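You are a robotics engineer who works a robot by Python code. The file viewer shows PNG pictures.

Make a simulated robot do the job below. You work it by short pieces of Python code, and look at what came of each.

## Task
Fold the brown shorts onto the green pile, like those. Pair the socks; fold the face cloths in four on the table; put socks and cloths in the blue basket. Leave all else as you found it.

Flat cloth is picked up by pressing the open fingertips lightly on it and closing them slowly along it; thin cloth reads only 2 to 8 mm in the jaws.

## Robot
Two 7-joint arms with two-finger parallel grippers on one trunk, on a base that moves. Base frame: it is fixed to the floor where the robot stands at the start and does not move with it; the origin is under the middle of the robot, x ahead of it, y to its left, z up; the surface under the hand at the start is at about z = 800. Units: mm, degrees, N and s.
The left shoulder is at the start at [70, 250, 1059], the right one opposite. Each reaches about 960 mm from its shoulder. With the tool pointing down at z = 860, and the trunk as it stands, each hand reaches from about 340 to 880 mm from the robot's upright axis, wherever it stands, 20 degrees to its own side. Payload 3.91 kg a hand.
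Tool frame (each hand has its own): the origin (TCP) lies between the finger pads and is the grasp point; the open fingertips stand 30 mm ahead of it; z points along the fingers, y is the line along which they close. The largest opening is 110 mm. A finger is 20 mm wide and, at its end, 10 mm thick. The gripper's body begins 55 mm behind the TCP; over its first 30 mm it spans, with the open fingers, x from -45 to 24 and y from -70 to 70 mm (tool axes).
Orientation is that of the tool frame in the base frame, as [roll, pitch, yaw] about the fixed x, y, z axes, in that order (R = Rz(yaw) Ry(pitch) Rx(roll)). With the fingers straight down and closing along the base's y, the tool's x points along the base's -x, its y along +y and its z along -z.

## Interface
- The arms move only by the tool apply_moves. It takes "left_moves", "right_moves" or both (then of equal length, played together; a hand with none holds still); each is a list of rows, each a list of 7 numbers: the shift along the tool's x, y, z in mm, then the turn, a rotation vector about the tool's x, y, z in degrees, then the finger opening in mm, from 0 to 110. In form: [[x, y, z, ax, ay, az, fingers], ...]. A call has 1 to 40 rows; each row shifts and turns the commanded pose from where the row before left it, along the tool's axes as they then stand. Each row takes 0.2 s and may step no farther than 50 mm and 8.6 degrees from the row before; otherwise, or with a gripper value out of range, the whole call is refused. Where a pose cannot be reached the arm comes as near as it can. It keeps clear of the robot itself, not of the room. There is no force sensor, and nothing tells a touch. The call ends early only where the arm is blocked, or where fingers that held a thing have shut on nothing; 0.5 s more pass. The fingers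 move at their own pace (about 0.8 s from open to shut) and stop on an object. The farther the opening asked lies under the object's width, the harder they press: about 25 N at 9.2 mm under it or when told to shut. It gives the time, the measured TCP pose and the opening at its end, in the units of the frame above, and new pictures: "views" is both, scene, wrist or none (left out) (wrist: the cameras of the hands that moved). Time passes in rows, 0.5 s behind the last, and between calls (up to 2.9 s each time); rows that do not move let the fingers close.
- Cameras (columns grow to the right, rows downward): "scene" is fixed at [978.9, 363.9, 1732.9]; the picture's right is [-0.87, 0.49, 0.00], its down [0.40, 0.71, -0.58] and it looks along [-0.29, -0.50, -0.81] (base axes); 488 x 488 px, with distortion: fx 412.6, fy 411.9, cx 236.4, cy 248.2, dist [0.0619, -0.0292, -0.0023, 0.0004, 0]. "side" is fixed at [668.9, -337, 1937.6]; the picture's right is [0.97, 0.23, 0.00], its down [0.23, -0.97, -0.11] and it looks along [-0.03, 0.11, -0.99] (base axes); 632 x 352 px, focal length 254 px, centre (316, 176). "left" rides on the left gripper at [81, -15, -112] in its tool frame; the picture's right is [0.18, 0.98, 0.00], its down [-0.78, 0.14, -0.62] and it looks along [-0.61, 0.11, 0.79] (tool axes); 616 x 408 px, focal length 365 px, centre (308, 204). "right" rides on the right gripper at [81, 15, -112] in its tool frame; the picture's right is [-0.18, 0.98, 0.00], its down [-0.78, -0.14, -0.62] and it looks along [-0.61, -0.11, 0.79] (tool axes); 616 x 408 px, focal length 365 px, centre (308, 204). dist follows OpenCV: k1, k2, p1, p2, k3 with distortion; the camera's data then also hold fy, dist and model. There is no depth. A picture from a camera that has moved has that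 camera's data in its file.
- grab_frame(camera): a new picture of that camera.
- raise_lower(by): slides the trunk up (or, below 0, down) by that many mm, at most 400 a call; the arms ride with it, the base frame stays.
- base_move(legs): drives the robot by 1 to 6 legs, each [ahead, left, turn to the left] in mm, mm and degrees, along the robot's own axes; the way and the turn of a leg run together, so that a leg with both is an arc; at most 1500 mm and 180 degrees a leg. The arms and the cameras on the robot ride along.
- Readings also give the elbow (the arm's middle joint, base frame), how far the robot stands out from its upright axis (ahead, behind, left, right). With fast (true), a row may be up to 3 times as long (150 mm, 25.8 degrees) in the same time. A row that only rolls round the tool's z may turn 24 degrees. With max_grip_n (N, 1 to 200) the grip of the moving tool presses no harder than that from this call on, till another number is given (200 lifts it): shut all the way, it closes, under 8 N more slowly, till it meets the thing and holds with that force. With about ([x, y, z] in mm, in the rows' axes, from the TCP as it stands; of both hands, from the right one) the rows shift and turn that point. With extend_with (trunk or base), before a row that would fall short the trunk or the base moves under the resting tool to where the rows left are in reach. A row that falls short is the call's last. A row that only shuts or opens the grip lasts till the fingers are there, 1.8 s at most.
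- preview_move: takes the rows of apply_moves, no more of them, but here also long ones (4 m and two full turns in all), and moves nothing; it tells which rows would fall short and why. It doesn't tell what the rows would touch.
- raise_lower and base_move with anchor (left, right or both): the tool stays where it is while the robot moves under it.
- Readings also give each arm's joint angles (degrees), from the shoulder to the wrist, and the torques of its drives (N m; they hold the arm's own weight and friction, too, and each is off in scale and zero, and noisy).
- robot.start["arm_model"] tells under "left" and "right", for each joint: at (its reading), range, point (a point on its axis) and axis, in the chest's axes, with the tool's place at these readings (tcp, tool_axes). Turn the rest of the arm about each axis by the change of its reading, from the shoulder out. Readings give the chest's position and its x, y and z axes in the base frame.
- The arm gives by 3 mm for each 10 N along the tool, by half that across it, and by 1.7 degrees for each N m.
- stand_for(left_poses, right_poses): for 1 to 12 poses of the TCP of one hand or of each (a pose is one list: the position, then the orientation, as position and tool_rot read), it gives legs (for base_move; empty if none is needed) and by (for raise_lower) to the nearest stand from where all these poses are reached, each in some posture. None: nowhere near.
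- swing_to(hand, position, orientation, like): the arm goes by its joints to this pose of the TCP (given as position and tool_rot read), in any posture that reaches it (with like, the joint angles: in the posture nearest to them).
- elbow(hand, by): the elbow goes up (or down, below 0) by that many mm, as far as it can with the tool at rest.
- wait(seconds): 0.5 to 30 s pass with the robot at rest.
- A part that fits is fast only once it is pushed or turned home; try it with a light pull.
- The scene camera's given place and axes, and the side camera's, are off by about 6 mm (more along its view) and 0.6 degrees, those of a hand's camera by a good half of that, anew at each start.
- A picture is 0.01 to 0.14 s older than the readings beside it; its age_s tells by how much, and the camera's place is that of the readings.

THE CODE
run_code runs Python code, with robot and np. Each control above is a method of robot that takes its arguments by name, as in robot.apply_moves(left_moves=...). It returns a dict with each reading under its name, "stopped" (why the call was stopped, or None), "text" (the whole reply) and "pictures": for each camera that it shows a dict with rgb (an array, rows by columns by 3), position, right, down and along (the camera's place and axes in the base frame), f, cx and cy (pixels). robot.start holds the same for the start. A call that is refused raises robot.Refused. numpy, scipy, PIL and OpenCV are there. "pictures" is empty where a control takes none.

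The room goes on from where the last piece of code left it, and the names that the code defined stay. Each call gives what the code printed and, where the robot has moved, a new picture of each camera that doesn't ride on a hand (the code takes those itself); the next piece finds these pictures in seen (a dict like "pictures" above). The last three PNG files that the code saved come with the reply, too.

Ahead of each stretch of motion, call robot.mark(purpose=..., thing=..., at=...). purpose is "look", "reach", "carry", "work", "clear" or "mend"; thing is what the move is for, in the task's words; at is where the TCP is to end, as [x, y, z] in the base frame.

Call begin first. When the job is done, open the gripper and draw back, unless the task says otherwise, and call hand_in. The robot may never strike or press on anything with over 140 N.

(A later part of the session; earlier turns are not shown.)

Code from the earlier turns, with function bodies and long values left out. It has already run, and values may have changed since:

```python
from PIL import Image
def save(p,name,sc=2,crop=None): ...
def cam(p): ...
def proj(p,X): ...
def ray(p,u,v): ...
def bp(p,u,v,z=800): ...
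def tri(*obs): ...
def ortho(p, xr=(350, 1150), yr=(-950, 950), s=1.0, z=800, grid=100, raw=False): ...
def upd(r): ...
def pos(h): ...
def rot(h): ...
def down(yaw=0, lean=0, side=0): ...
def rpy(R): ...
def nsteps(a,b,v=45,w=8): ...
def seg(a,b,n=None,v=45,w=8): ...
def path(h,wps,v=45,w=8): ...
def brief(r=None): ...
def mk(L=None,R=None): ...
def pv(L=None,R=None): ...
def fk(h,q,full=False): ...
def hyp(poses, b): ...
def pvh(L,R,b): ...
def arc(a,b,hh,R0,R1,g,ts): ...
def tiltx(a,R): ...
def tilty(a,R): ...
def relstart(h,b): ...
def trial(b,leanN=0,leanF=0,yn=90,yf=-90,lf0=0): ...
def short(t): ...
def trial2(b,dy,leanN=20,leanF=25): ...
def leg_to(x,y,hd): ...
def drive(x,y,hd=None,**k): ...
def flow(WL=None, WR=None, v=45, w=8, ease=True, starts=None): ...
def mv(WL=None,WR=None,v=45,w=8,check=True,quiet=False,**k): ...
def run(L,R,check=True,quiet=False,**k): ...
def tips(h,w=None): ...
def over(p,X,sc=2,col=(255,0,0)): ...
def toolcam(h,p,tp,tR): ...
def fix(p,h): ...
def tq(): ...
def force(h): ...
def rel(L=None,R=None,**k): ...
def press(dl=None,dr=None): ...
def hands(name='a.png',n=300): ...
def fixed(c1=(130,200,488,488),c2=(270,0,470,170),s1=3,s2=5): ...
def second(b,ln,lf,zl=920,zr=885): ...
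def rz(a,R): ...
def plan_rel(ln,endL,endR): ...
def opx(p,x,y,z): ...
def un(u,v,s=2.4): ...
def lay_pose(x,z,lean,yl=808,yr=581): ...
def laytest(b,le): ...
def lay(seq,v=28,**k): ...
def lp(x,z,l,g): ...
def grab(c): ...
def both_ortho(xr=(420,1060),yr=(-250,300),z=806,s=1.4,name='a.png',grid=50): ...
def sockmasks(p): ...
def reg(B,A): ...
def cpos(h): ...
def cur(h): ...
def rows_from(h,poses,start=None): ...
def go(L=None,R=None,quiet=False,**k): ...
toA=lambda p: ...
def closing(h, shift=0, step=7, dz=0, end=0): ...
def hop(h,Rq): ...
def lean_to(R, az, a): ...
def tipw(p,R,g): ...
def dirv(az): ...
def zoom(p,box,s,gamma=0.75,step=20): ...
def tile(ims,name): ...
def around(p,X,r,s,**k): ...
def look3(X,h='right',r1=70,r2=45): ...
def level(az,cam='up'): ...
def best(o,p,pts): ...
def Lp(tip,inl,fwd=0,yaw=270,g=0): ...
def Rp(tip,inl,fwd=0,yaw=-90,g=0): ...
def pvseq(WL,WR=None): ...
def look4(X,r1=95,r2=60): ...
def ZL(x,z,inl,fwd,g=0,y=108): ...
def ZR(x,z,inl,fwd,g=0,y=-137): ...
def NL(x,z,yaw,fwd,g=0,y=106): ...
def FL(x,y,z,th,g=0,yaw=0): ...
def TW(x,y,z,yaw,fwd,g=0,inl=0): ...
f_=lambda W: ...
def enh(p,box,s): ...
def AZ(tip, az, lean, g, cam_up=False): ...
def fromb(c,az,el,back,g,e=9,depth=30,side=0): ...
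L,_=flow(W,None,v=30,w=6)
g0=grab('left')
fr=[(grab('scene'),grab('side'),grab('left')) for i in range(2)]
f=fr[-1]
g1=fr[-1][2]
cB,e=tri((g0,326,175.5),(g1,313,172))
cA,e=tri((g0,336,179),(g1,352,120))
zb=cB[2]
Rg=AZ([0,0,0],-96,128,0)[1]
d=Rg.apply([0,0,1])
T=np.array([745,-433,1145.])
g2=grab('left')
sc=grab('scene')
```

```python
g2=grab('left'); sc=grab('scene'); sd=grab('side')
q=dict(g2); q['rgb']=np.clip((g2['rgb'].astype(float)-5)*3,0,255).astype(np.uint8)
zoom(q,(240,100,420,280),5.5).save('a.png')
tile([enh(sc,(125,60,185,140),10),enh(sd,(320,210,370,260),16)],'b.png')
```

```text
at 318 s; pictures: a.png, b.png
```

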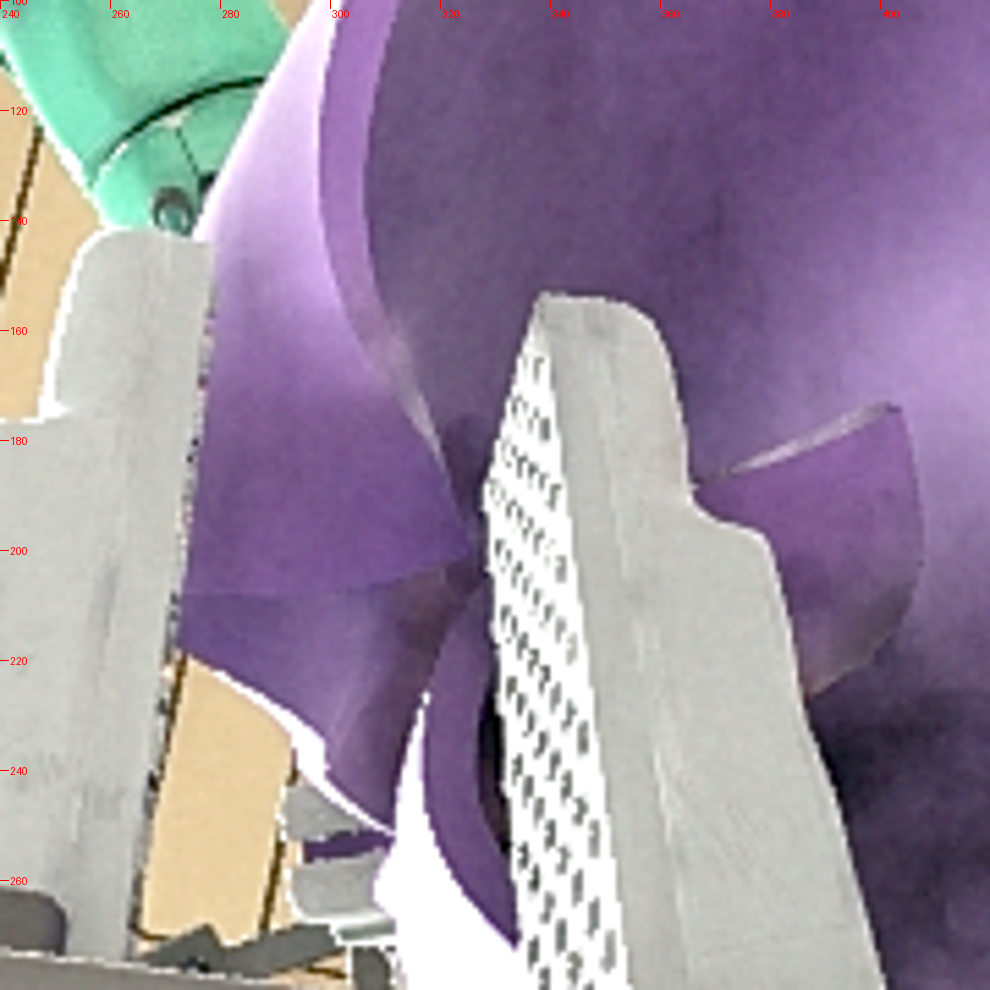

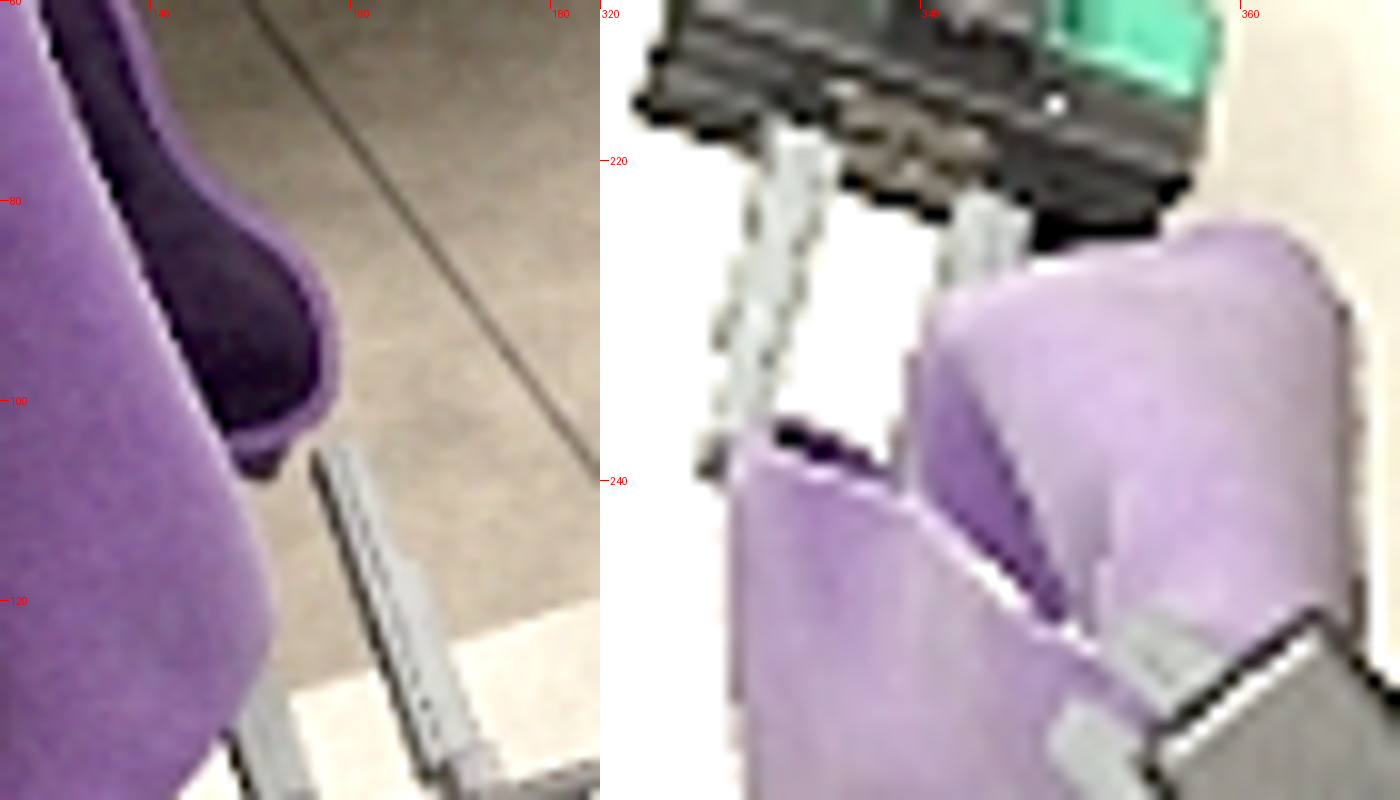

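```python
robot.mark(purpose="mend",thing="purple face cloth",at=list(T-65*d))
mv([tipw(T+[5,6,-32],Rg,28)],None,v=14)
upd(robot.wait(seconds=1.0))
g3=grab('left'); sc=grab('scene')
tile([enh(g3,(200,60,420,280),3.5),enh(sc,(105,80,205,180),7.7)],'a.png')
Image.fromarray(ortho(g3,(720,800),(-450,-360),9,1133,10)).save('b.png')
print(tri((g3,300,200),(g1,313,172)))
```

```text
t 318.7 stopped None base [234.1, -331.0, 0.4] chest [240.8, -334.8, 1359.0]
  left [752.5, -403.3, 1094.3] [0.1, 51.7, -96.2] w 27.4 elb [443.1, -72.0, 984.0] q [17.8, 3.0, -31.8, 78.6, 141.9, -70.2, -103.7]
  right [785.3, -424.8, 1391.7] [179.8, -22.1, 160.0] w 3.4 elb [613.9, -737.0, 1565.9] q [125.2, 25.5, -111.0, 85.1, -37.3, 94.8, -105.5]
  CZ {'left': None, 'right': None}
(array([ 768.59124296, -458.47512435, 1303.8972458 ]), [10.0, 10.0])
at 320 s; pictures: scene, side, a.png, b.png
```

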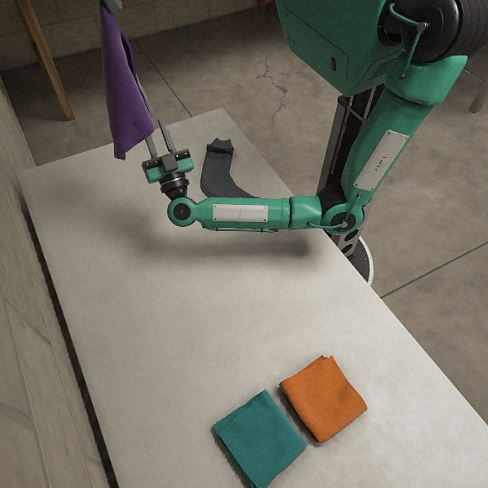

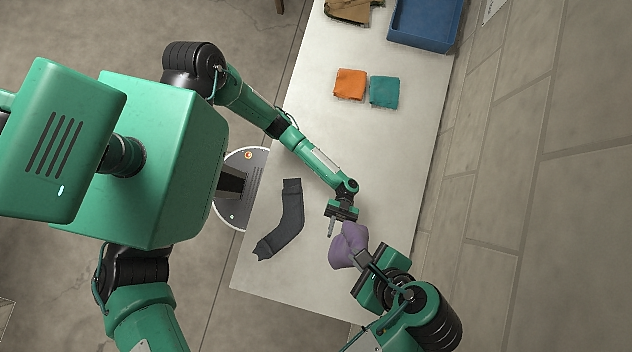

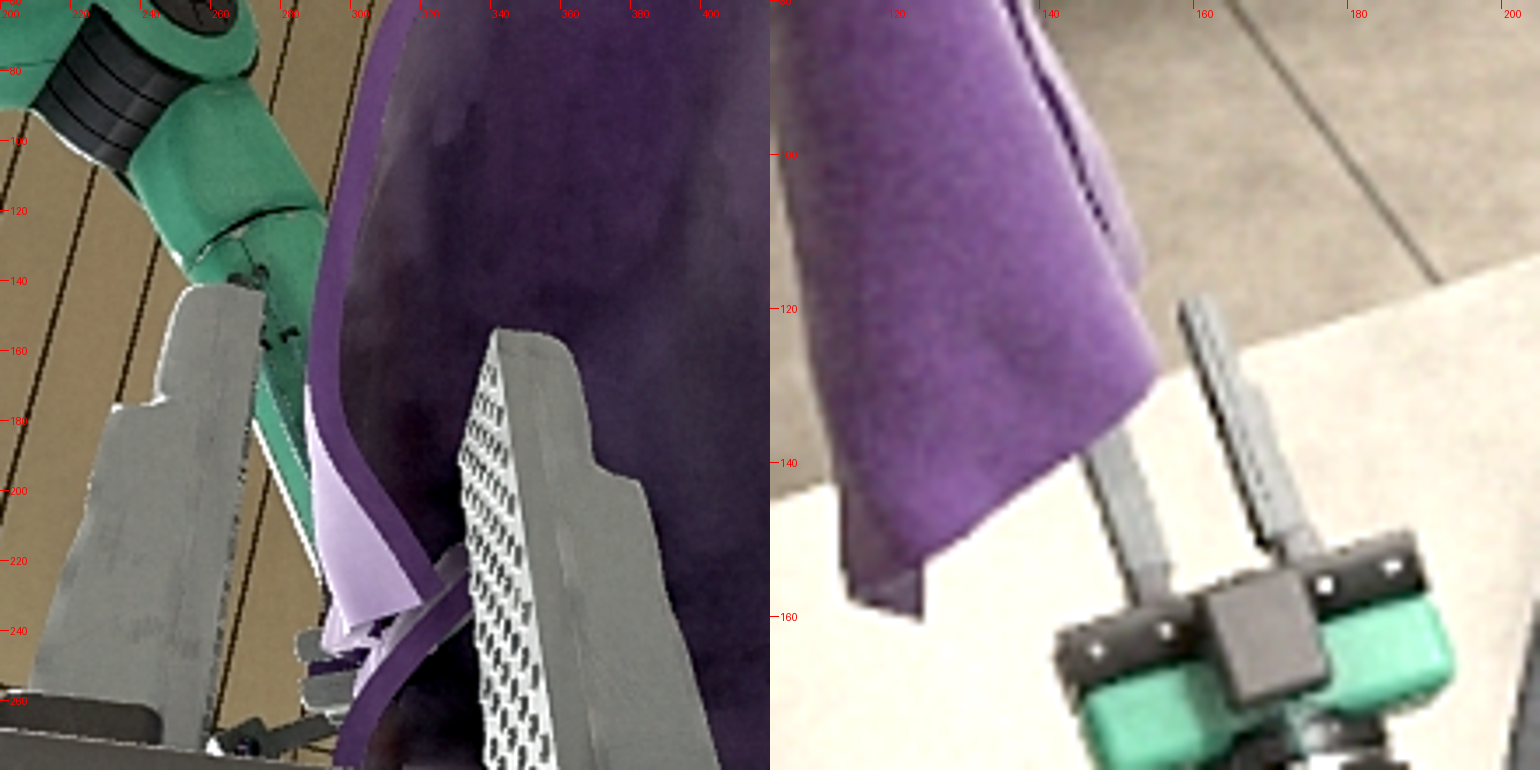

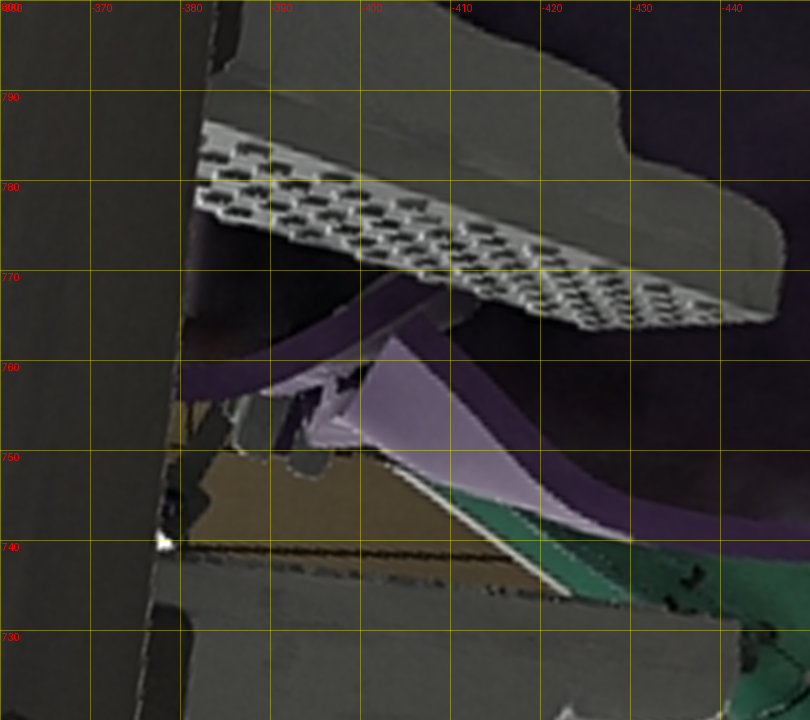

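```python
T=np.array([745,-446,1145.5])
robot.mark(purpose="reach",thing="purple face cloth",at=list(T-30*d))
mv([tipw([747.5,-438,1125],Rg,28),tipw(T,Rg,28)],None,v=10)
g4=grab('left'); sc=grab('scene')
q=dict(g4); q['rgb']=np.clip((g4['rgb'].astype(float)-5)*2.5,0,255).astype(np.uint8)
tile([zoom(q,(200,60,420,280),3.5),enh(sc,(105,80,205,180),7.7)],'a.png')
```

```text
t 321.4 stopped None base [234.1, -331.0, 0.4] chest [240.8, -334.8, 1358.6]
  left [747.3, -422.5, 1127.1] [-0.5, 52.5, -96.1] w 27.4 elb [445.9, -75.1, 983.9] q [18.3, 2.7, -33.5, 83.7, 140.5, -63.9, -100.9]
  right [785.3, -424.8, 1391.7] [179.7, -22.1, 160.0] w 3.4 elb [613.0, -737.0, 1566.1] q [125.2, 25.5, -111.0, 85.1, -37.3, 94.9, -105.5]
  CZ {'left': None, 'right': None}
at 322 s; pictures: scene, side, a.png
```

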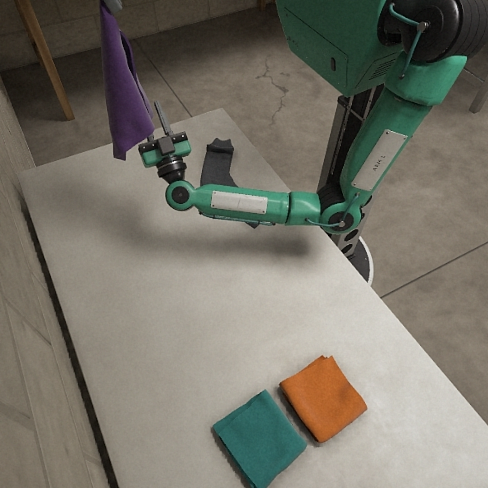

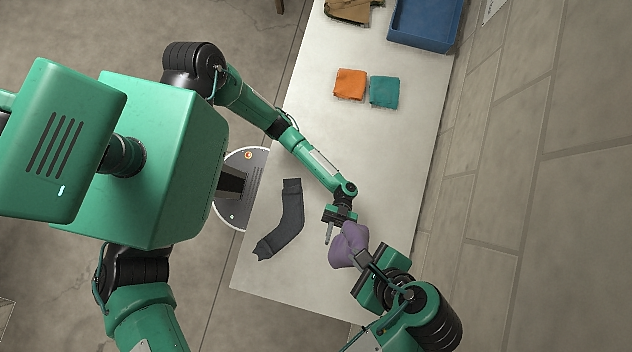

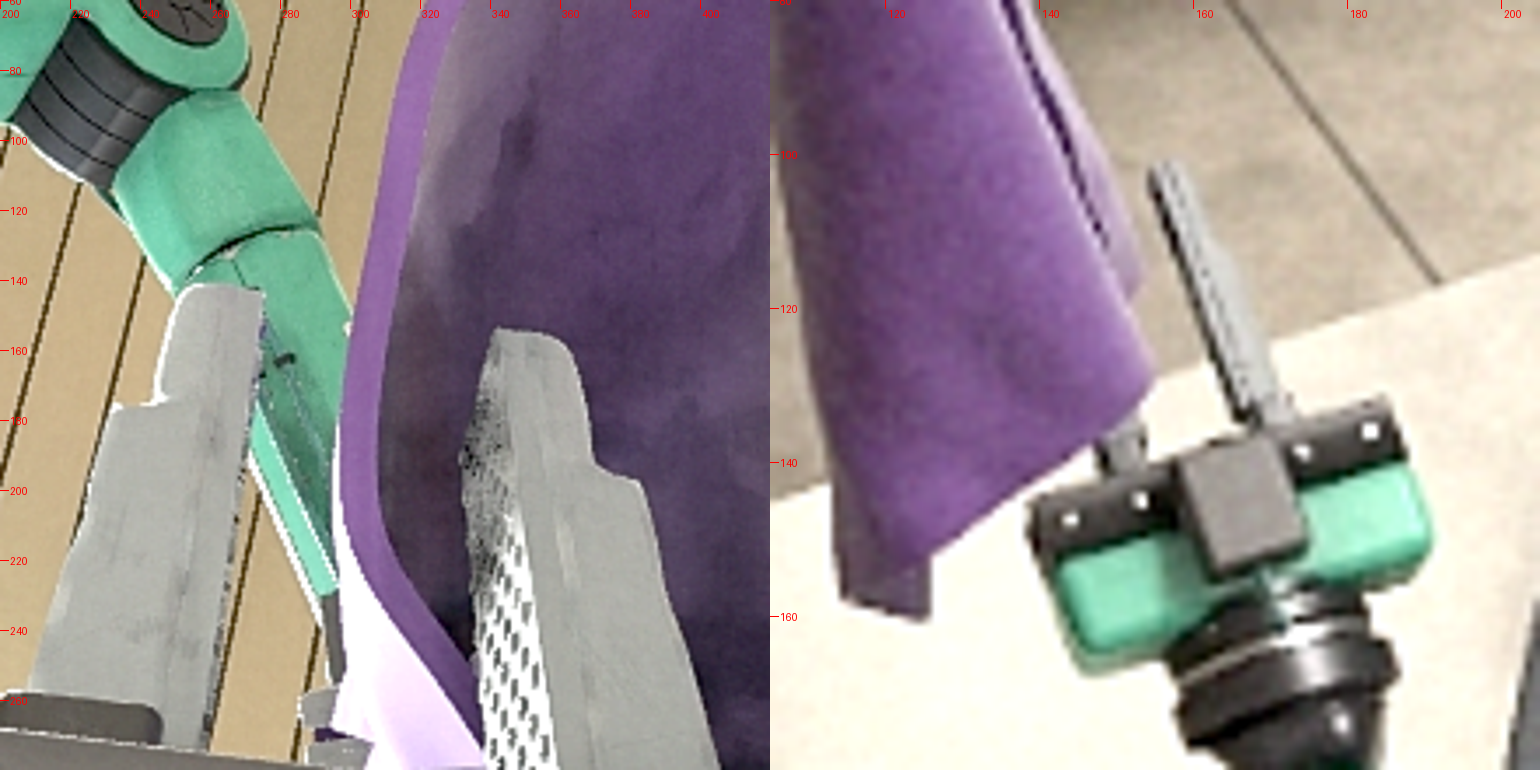

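```python
run([tipw(T+[0,2,1],Rg,18),tipw(T+[-1,3,2],Rg,8),tipw(T+[-1,3.1,2],Rg,0),tipw(T+[-1,3.2,2],Rg,0),tipw(T+[-1,3.3,2],Rg,0)],None)
g5=grab('left'); sc=grab('scene')
q=dict(g5); q['rgb']=np.clip((g5['rgb'].astype(float)-5)*2.5,0,255).astype(np.uint8)
tile([zoom(q,(200,60,420,280),3.5),enh(sc,(105,80,205,180),7.7)],'a.png')
WL=[AZ([765,-350,1162],-93,102,0),AZ([800,-270,1195],-91,72,0),AZ([830,-209,1242],-90,42,0)]
WR=[AZ([790,-440,1355],90,22,0,True),AZ([812,-450,1318],15,28,0,True),TW(830,-435,1270,-225,40)]
L,R=flow(WL,WR,v=30,w=8); print(len(L)); pv(L,R)
```

```text
t 323.5 stopped None base [234.1, -331.0, 0.4] chest [240.8, -334.8, 1358.6]
  left [746.6, -419.3, 1128.9] [0.6, 51.8, -95.6] w 3.0 elb [445.9, -75.1, 983.9] q [18.3, 2.6, -33.1, 83.6, 140.9, -65.0, -101.2]
  right [785.3, -424.8, 1391.7] [179.8, -22.1, 160.0] w 3.4 elb [613.0, -737.0, 1566.1] q [125.2, 25.5, -111.0, 85.1, -37.3, 94.9, -105.5]
  CZ {'left': None, 'right': None}
27
every row is in reach
at 324 s; pictures: scene, side, a.png
```

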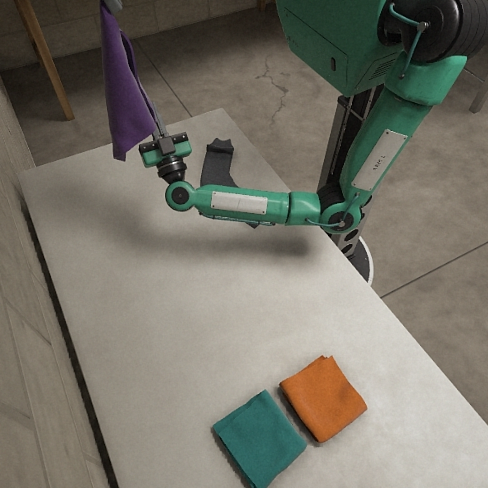

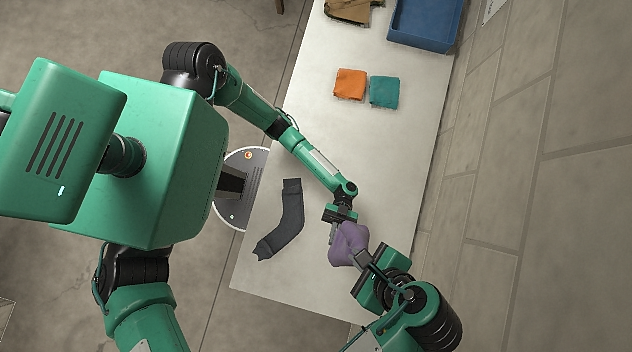

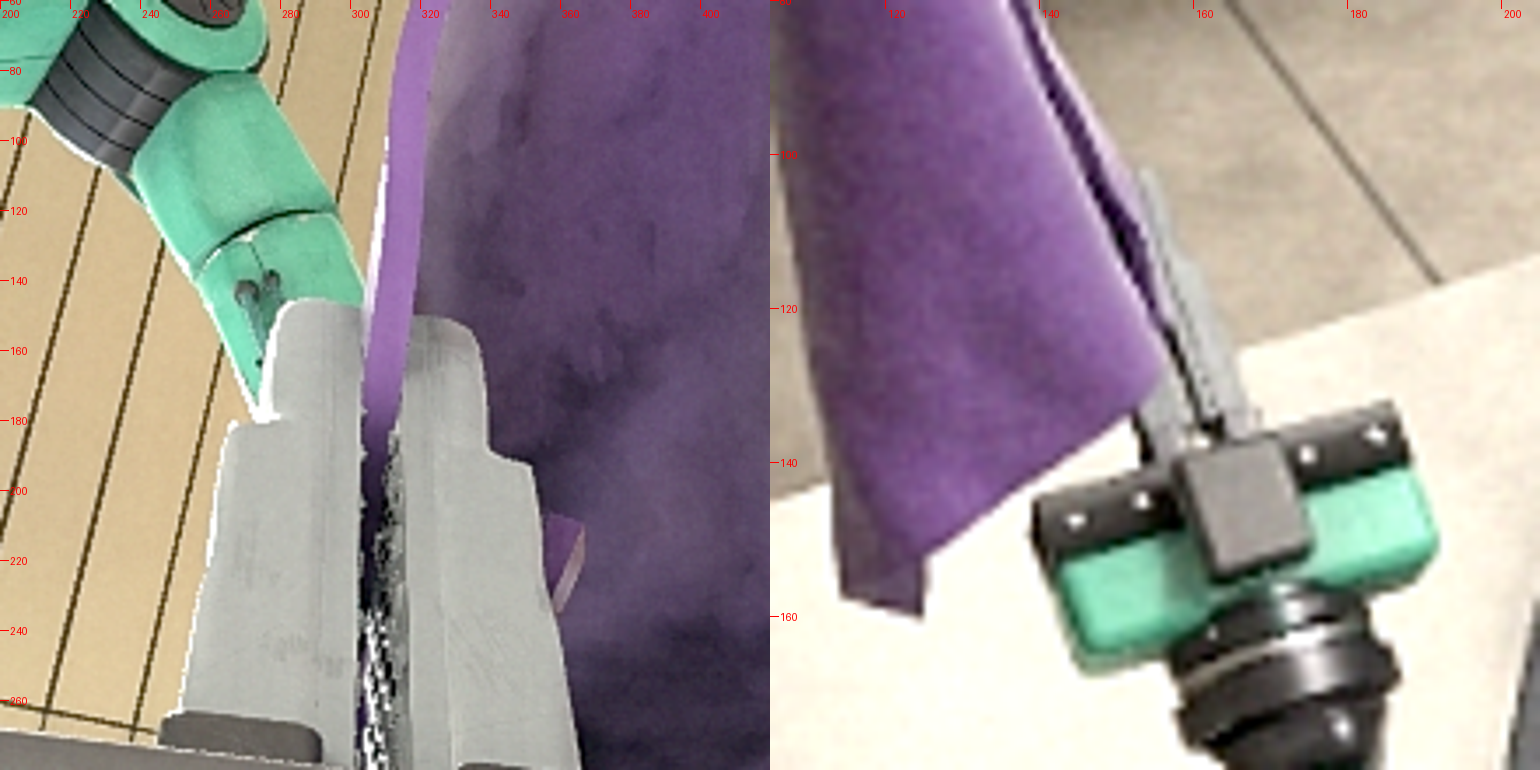

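```python
print([round(float(np.linalg.norm((l[0]+l[1].apply([0,0,30]))-(r[0]+r[1].apply([0,0,30]))))) for l,r in zip(L,R)])
robot.mark(purpose="work",thing="purple face cloth",at=[820,-312,1278])
run(L,R)
upd(robot.wait(seconds=1.0))
a,b,sc,sd=look4([830,-322,1130],r1=110,r2=70)
tile([enh(a,(0,0,616,408),1.25),enh(b,(0,0,616,408),1.25)],'b.png')
```

```text
[218, 217, 215, 214, 214, 213, 213, 214, 214, 215, 215, 215, 214, 214, 214, 214, 215, 217, 219, 220, 221, 221, 222, 223, 224, 227, 228]
t 330.4 stopped None base [234.1, -331.0, 0.4] chest [241.2, -333.1, 1359.1]
  left [830.6, -188.8, 1264.0] [-179.6, 42.2, 90.3] w 3.0 elb [588.0, 183.2, 1263.9] q [69.3, 43.8, -53.7, 100.5, 104.8, -80.1, -37.5]
  right [811.0, -434.1, 1293.4] [-149.5, -27.5, -52.2] w 3.3 elb [579.0, -751.9, 1600.0] q [133.4, 27.5, -125.2, 121.4, -106.7, 60.3, 142.3]
  CZ {'left': None, 'right': None}
at 332 s; pictures: scene, side, a.png, b.png
```

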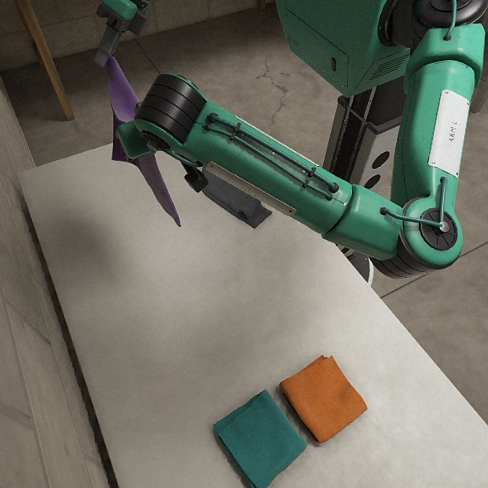

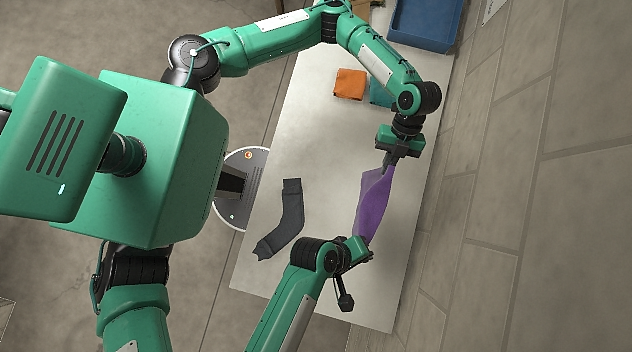

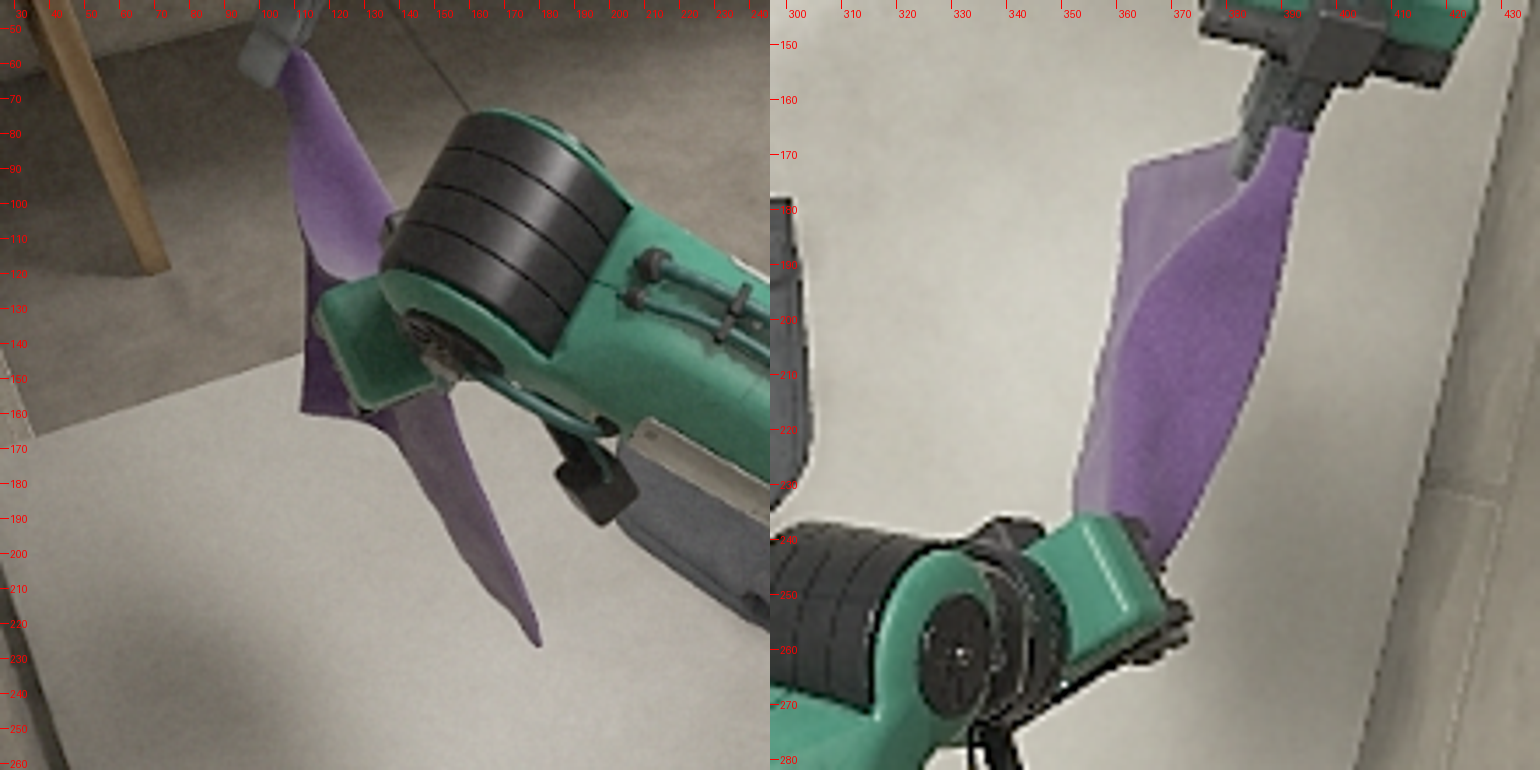

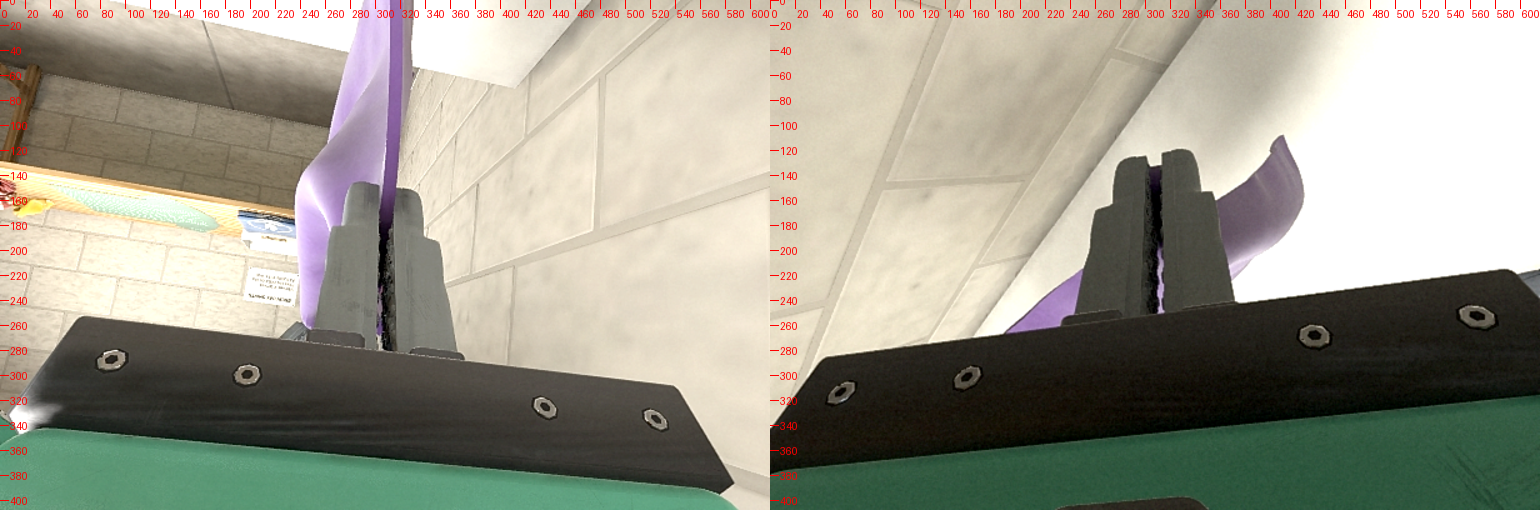

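```python
mv([AZ([830,-195,1244],-90,42,0)],[TW(830,-437,1268,-225,42)],v=8)
upd(robot.raise_lower(by=-160)); brief()
a,b,sc,sd=look4([830,-322,970],r1=110,r2=70)
tile([enh(a,(0,0,616,408),1.25),enh(b,(0,0,616,408),1.25)],'b.png')
```

```text
t 332.6 stopped None base [234.1, -331.0, 0.4] chest [241.2, -333.1, 1359.3]
  left [830.0, -174.9, 1266.1] [-179.9, 41.8, 90.0] w 3.0 elb [581.0, 190.8, 1267.0] q [69.2, 45.2, -53.1, 100.5, 105.5, -81.0, -38.7]
  right [809.5, -436.7, 1290.1] [-147.7, -27.8, -53.8] w 3.3 elb [585.9, -764.0, 1582.9] q [130.4, 29.4, -122.5, 122.6, -110.5, 63.6, 144.2]
  CZ {'left': None, 'right': None}
t 335.1 stopped None base [234.1, -331.0, 0.4] chest [240.2, -333.1, 1198.2]
  left [829.1, -175.4, 1106.8] [-179.9, 41.8, 90.0] w 3.0 elb [581.1, 192.1, 1108.8] q [69.9, 45.5, -54.0, 100.5, 106.0, -80.5, -38.7]
  right [809.2, -436.8, 1131.9] [-147.7, -27.8, -53.8] w 3.3 elb [585.7, -765.1, 1421.0] q [130.4, 29.6, -122.1, 122.4, -110.2, 63.8, 143.8]
at 335 s; pictures: scene, side, a.png, b.png
```

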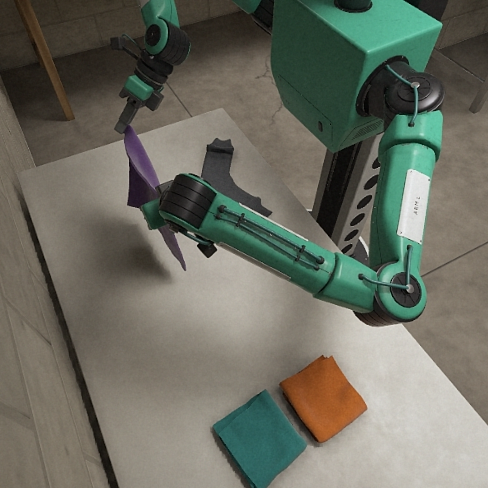

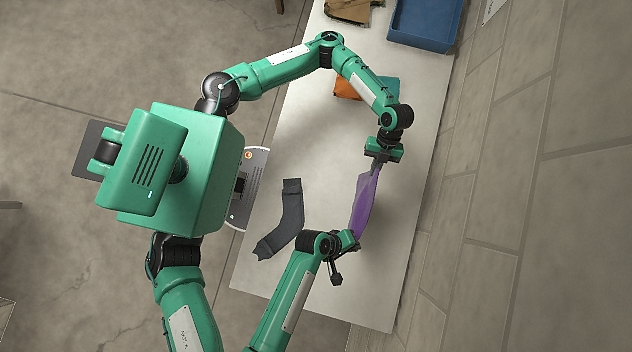

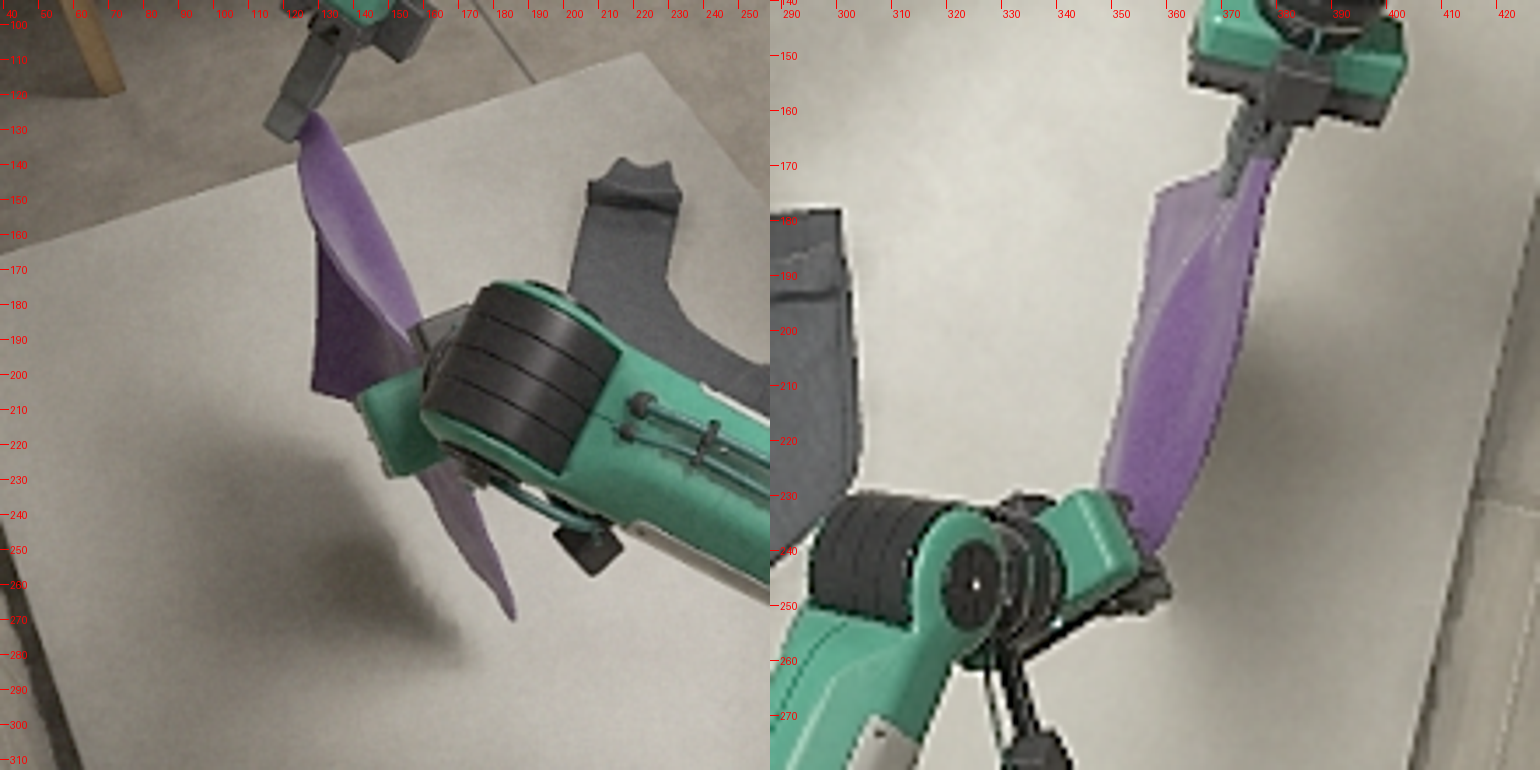

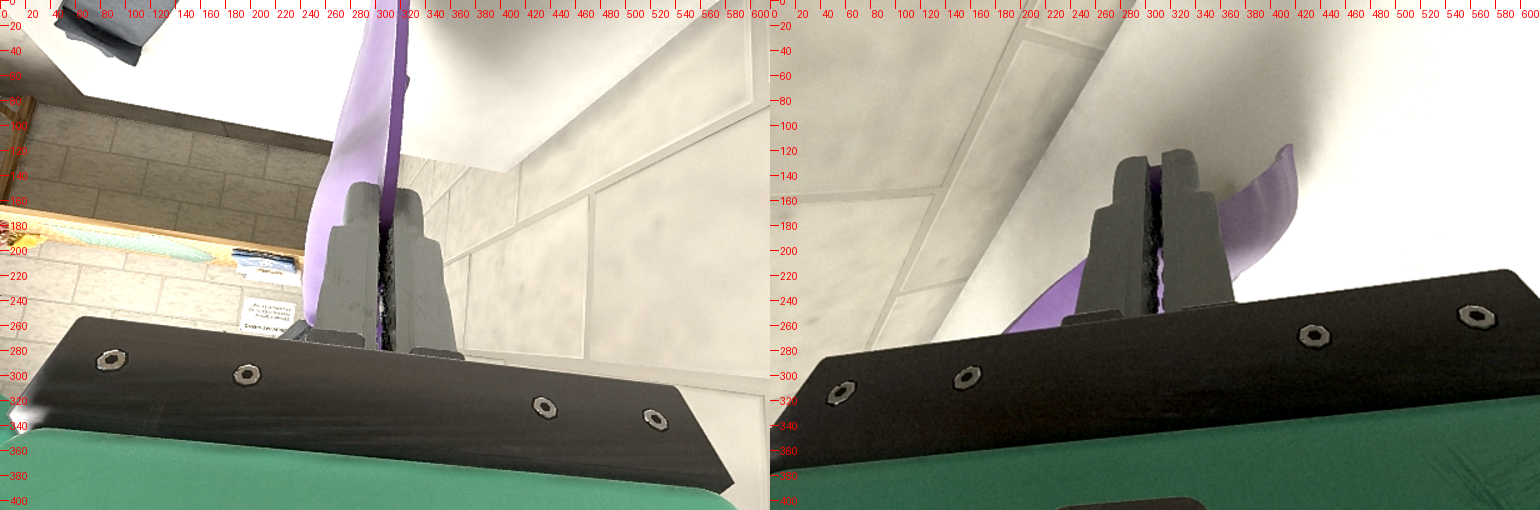

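```python
print(tri((sc,186,270),(sd,358,175)), tri((sc,128,204),(b,413,116)))
def PL(x,z,inl,fwd,g=0,y=-192): return tipw([x,y,z],tilty(fwd,tiltx(-inl,down(-90))),g)
WL=[PL(850,1050,42,5),PL(780,1005,42,15),PL(720,925,40,10),PL(770,875,38,-8),PL(815,818,36,-22)]
WR=[TW(850,-438,1074,-225,42),TW(780,-438,1029,-225,42),TW(720,-438,949,-225,38),TW(785,-438,885,-225,18),TW(840,-438,815,-225,0)]
print(pvseq(WL,WR))
```

```text
(array([ 814.19906743, -174.67984789,  857.67080166]), [1.5, 1.5]) (array([ 864.38655331, -429.57785265,  880.32770454]), [0.6, 0.6])
every row is in reach
at 336 s; pictures: scene, side
```

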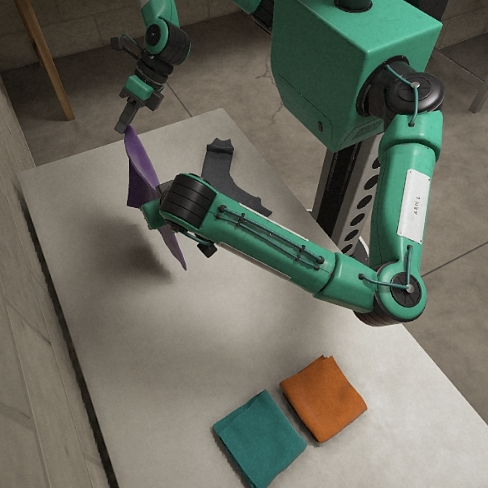

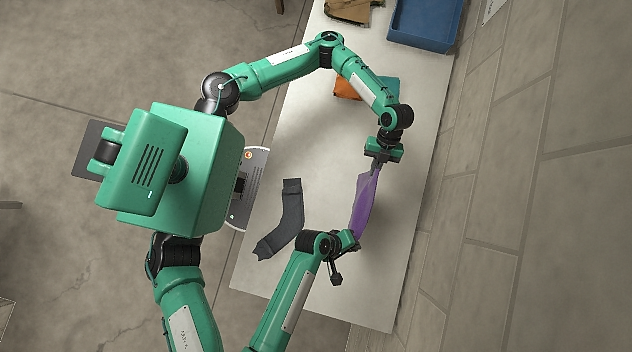

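```python
robot.mark(purpose="work",thing="purple face cloth",at=[720,-305,960])
WL=[PL(885,1048,42,5),PL(800,996,42,15),PL(735,922,40,10)]
WR=[TW(880,-438,1069,-225,42),TW(800,-438,1016,-225,42),TW(735,-438,942,-225,38)]
mv(WL,WR,v=24,w=6)
a,b,sc,sd=look4([800,-315,850],r1=80,r2=60)
Image.fromarray(np.hstack([ortho(sc,(650,950),(-520,-120),2,808,50),ortho(sd,(650,950),(-520,-120),2,808,50)])).save('c.png')
Image.fromarray(np.hstack([ortho(a,(650,950),(-520,-120),2,808,50),ortho(b,(650,950),(-520,-120),2,808,50)])).save('b.png')
```

```text
t 338.8 stopped None base [234.1, -331.0, 0.4] chest [239.9, -332.9, 1197.7]
  left [731.8, -172.4, 944.1] [166.8, 39.2, 81.6] w 3.0 elb [482.9, 245.0, 1053.1] q [48.5, 57.2, -58.3, 121.1, 85.9, -58.8, -41.2]
  right [716.9, -438.2, 963.6] [-150.8, -25.9, -51.8] w 3.3 elb [651.9, -783.1, 1240.0] q [98.4, 32.8, -115.0, 134.9, -137.4, 82.2, 156.7]
  CZ {'left': None, 'right': None}
at 339 s; pictures: scene, side, a.png, c.png, b.png
```

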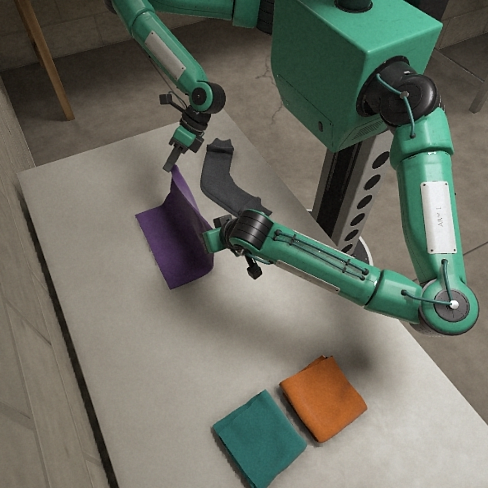

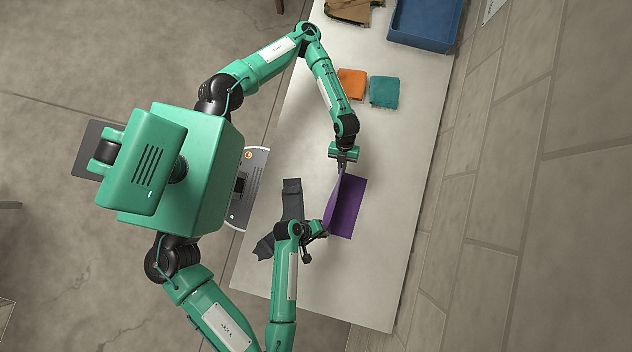

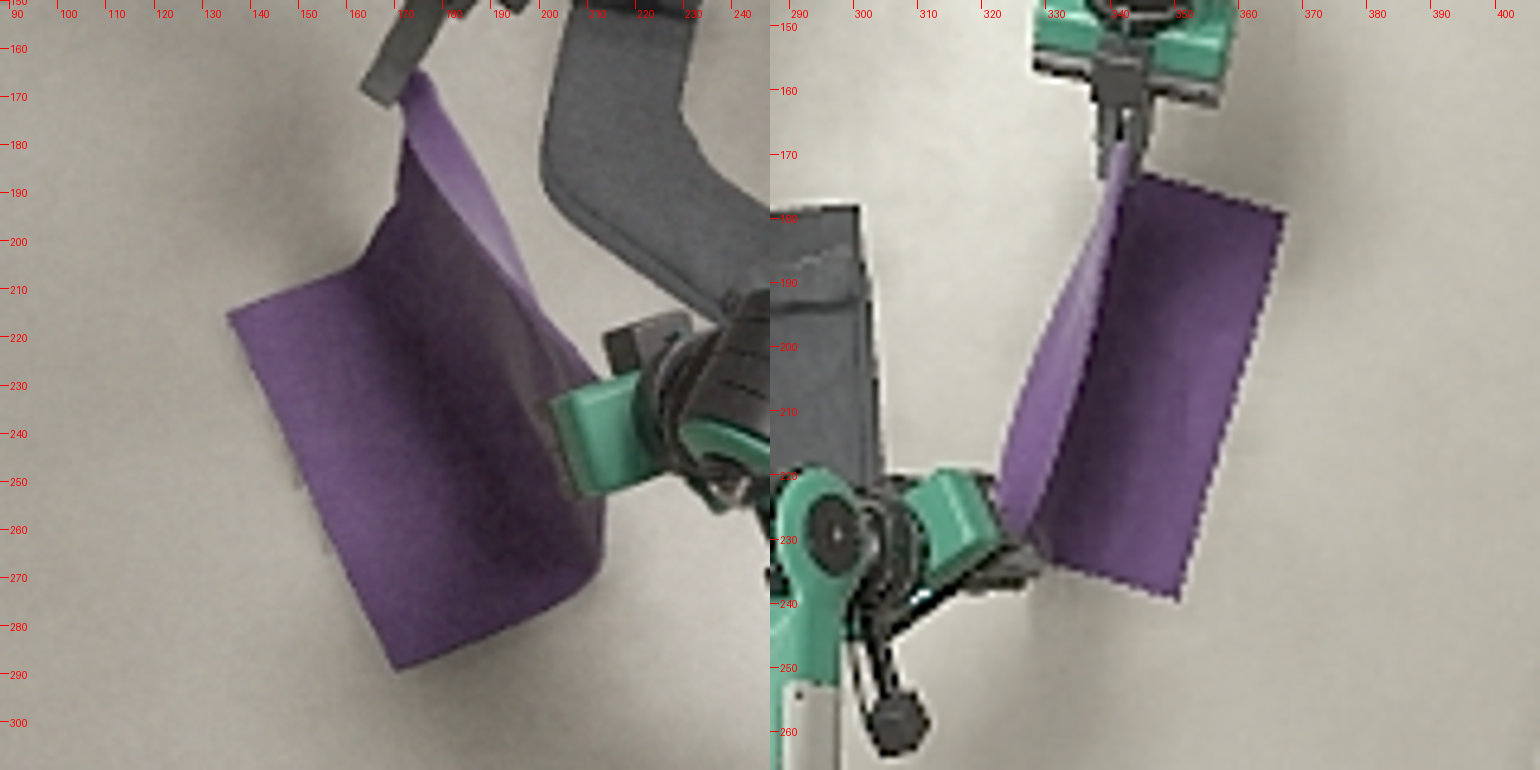

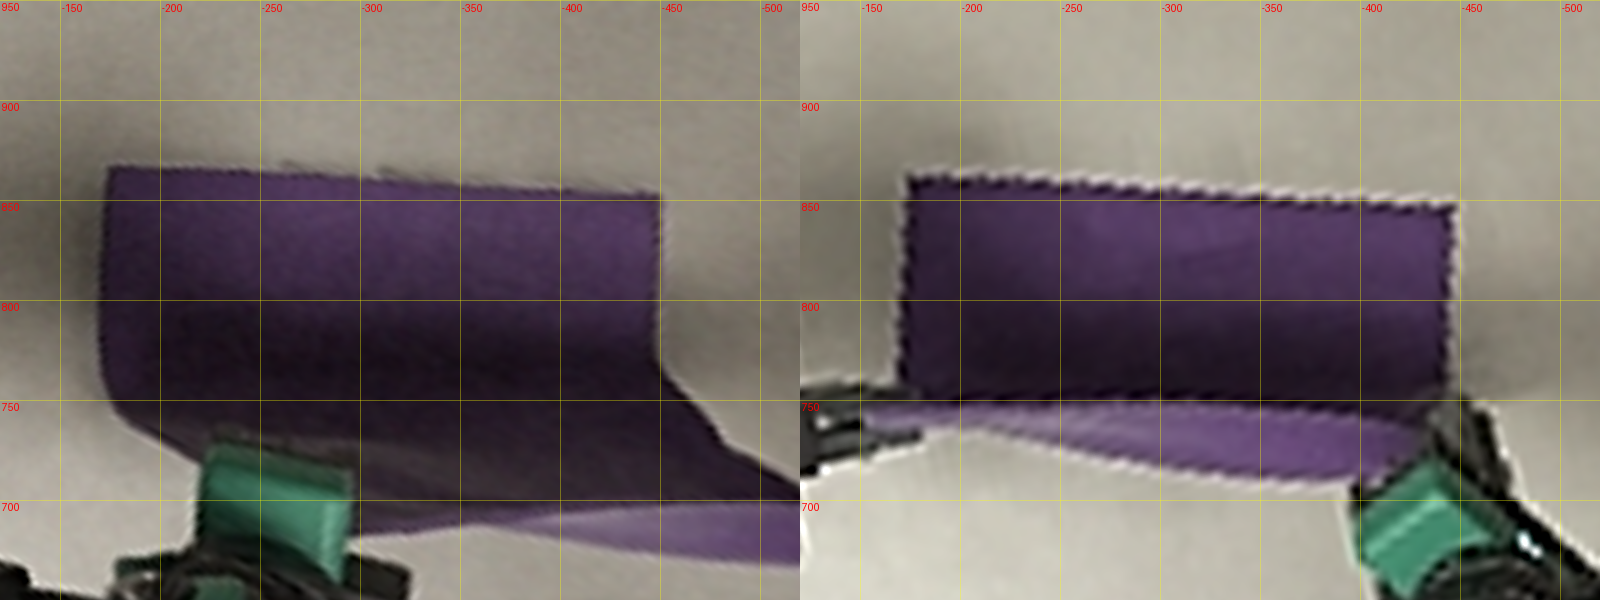

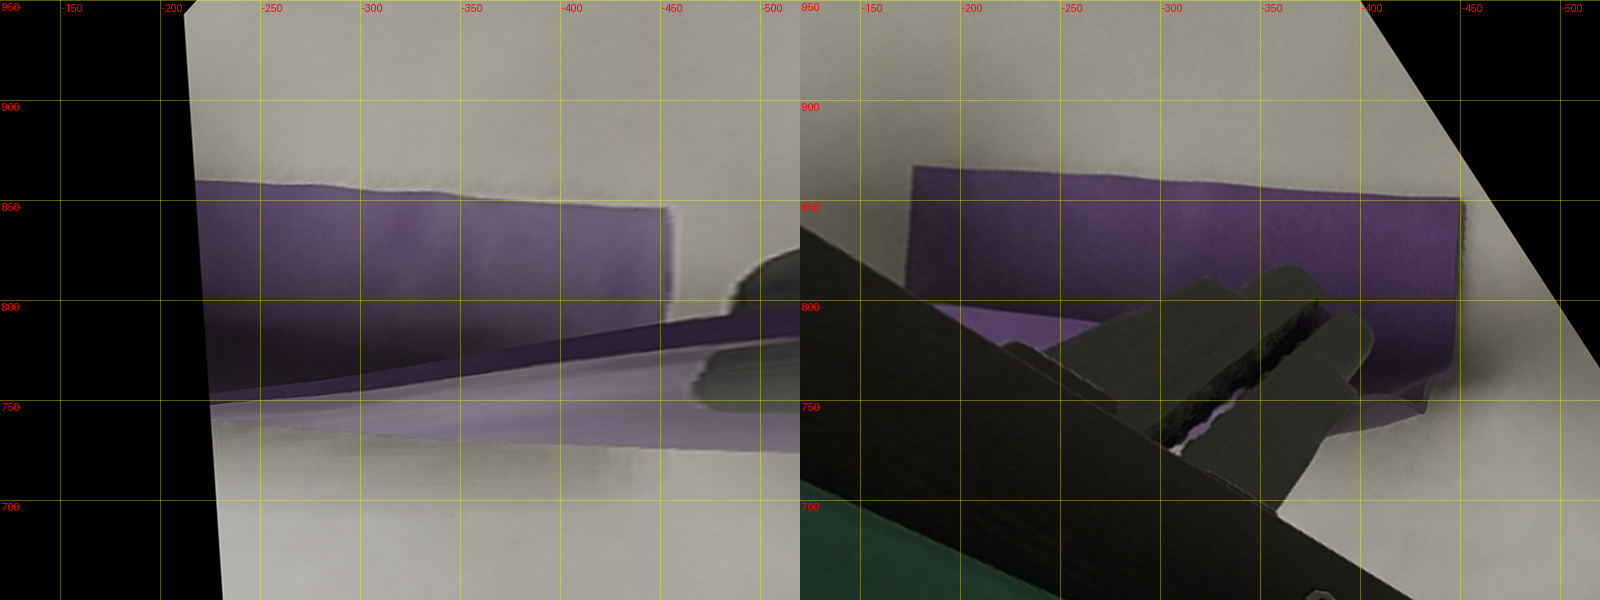

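```python
robot.mark(purpose="work",thing="purple face cloth",at=[836,-310,845])
WL=[PL(778,876,38,-8,y=-193),PL(824,822,34,-22,y=-195)]
WR=[TW(786,-439,884,-226,18),TW(841,-441,816,-228,0)]
mv(WL,WR,v=28,w=7)
a,b,sc,sd=look4([800,-315,830],r1=80,r2=60)
Image.fromarray(np.hstack([ortho(a,(650,950),(-520,-120),2,811,50),ortho(b,(650,950),(-520,-120),2,811,50)])).save('c.png')
tile([enh(a,(130,0,490,260),2.1),enh(b,(130,0,490,260),2.1)],'b.png')
```

```text
t 341.5 stopped None base [234.1, -331.0, 0.4] chest [241.0, -333.4, 1203.1]
  left [834.3, -178.3, 845.2] [-154.0, 31.4, 104.0] w 3.0 elb [585.0, 137.0, 1021.0] q [55.6, 35.8, -65.4, 78.7, 102.3, -82.5, -49.9]
  right [841.6, -441.5, 845.9] [-179.9, 0.2, -47.8] w 3.3 elb [673.0, -744.1, 1179.1] q [87.3, 26.6, -110.9, 90.1, -92.7, 67.6, 112.5]
  CZ {'left': None, 'right': None}
at 342 s; pictures: scene, side, a.png, c.png, b.png
```

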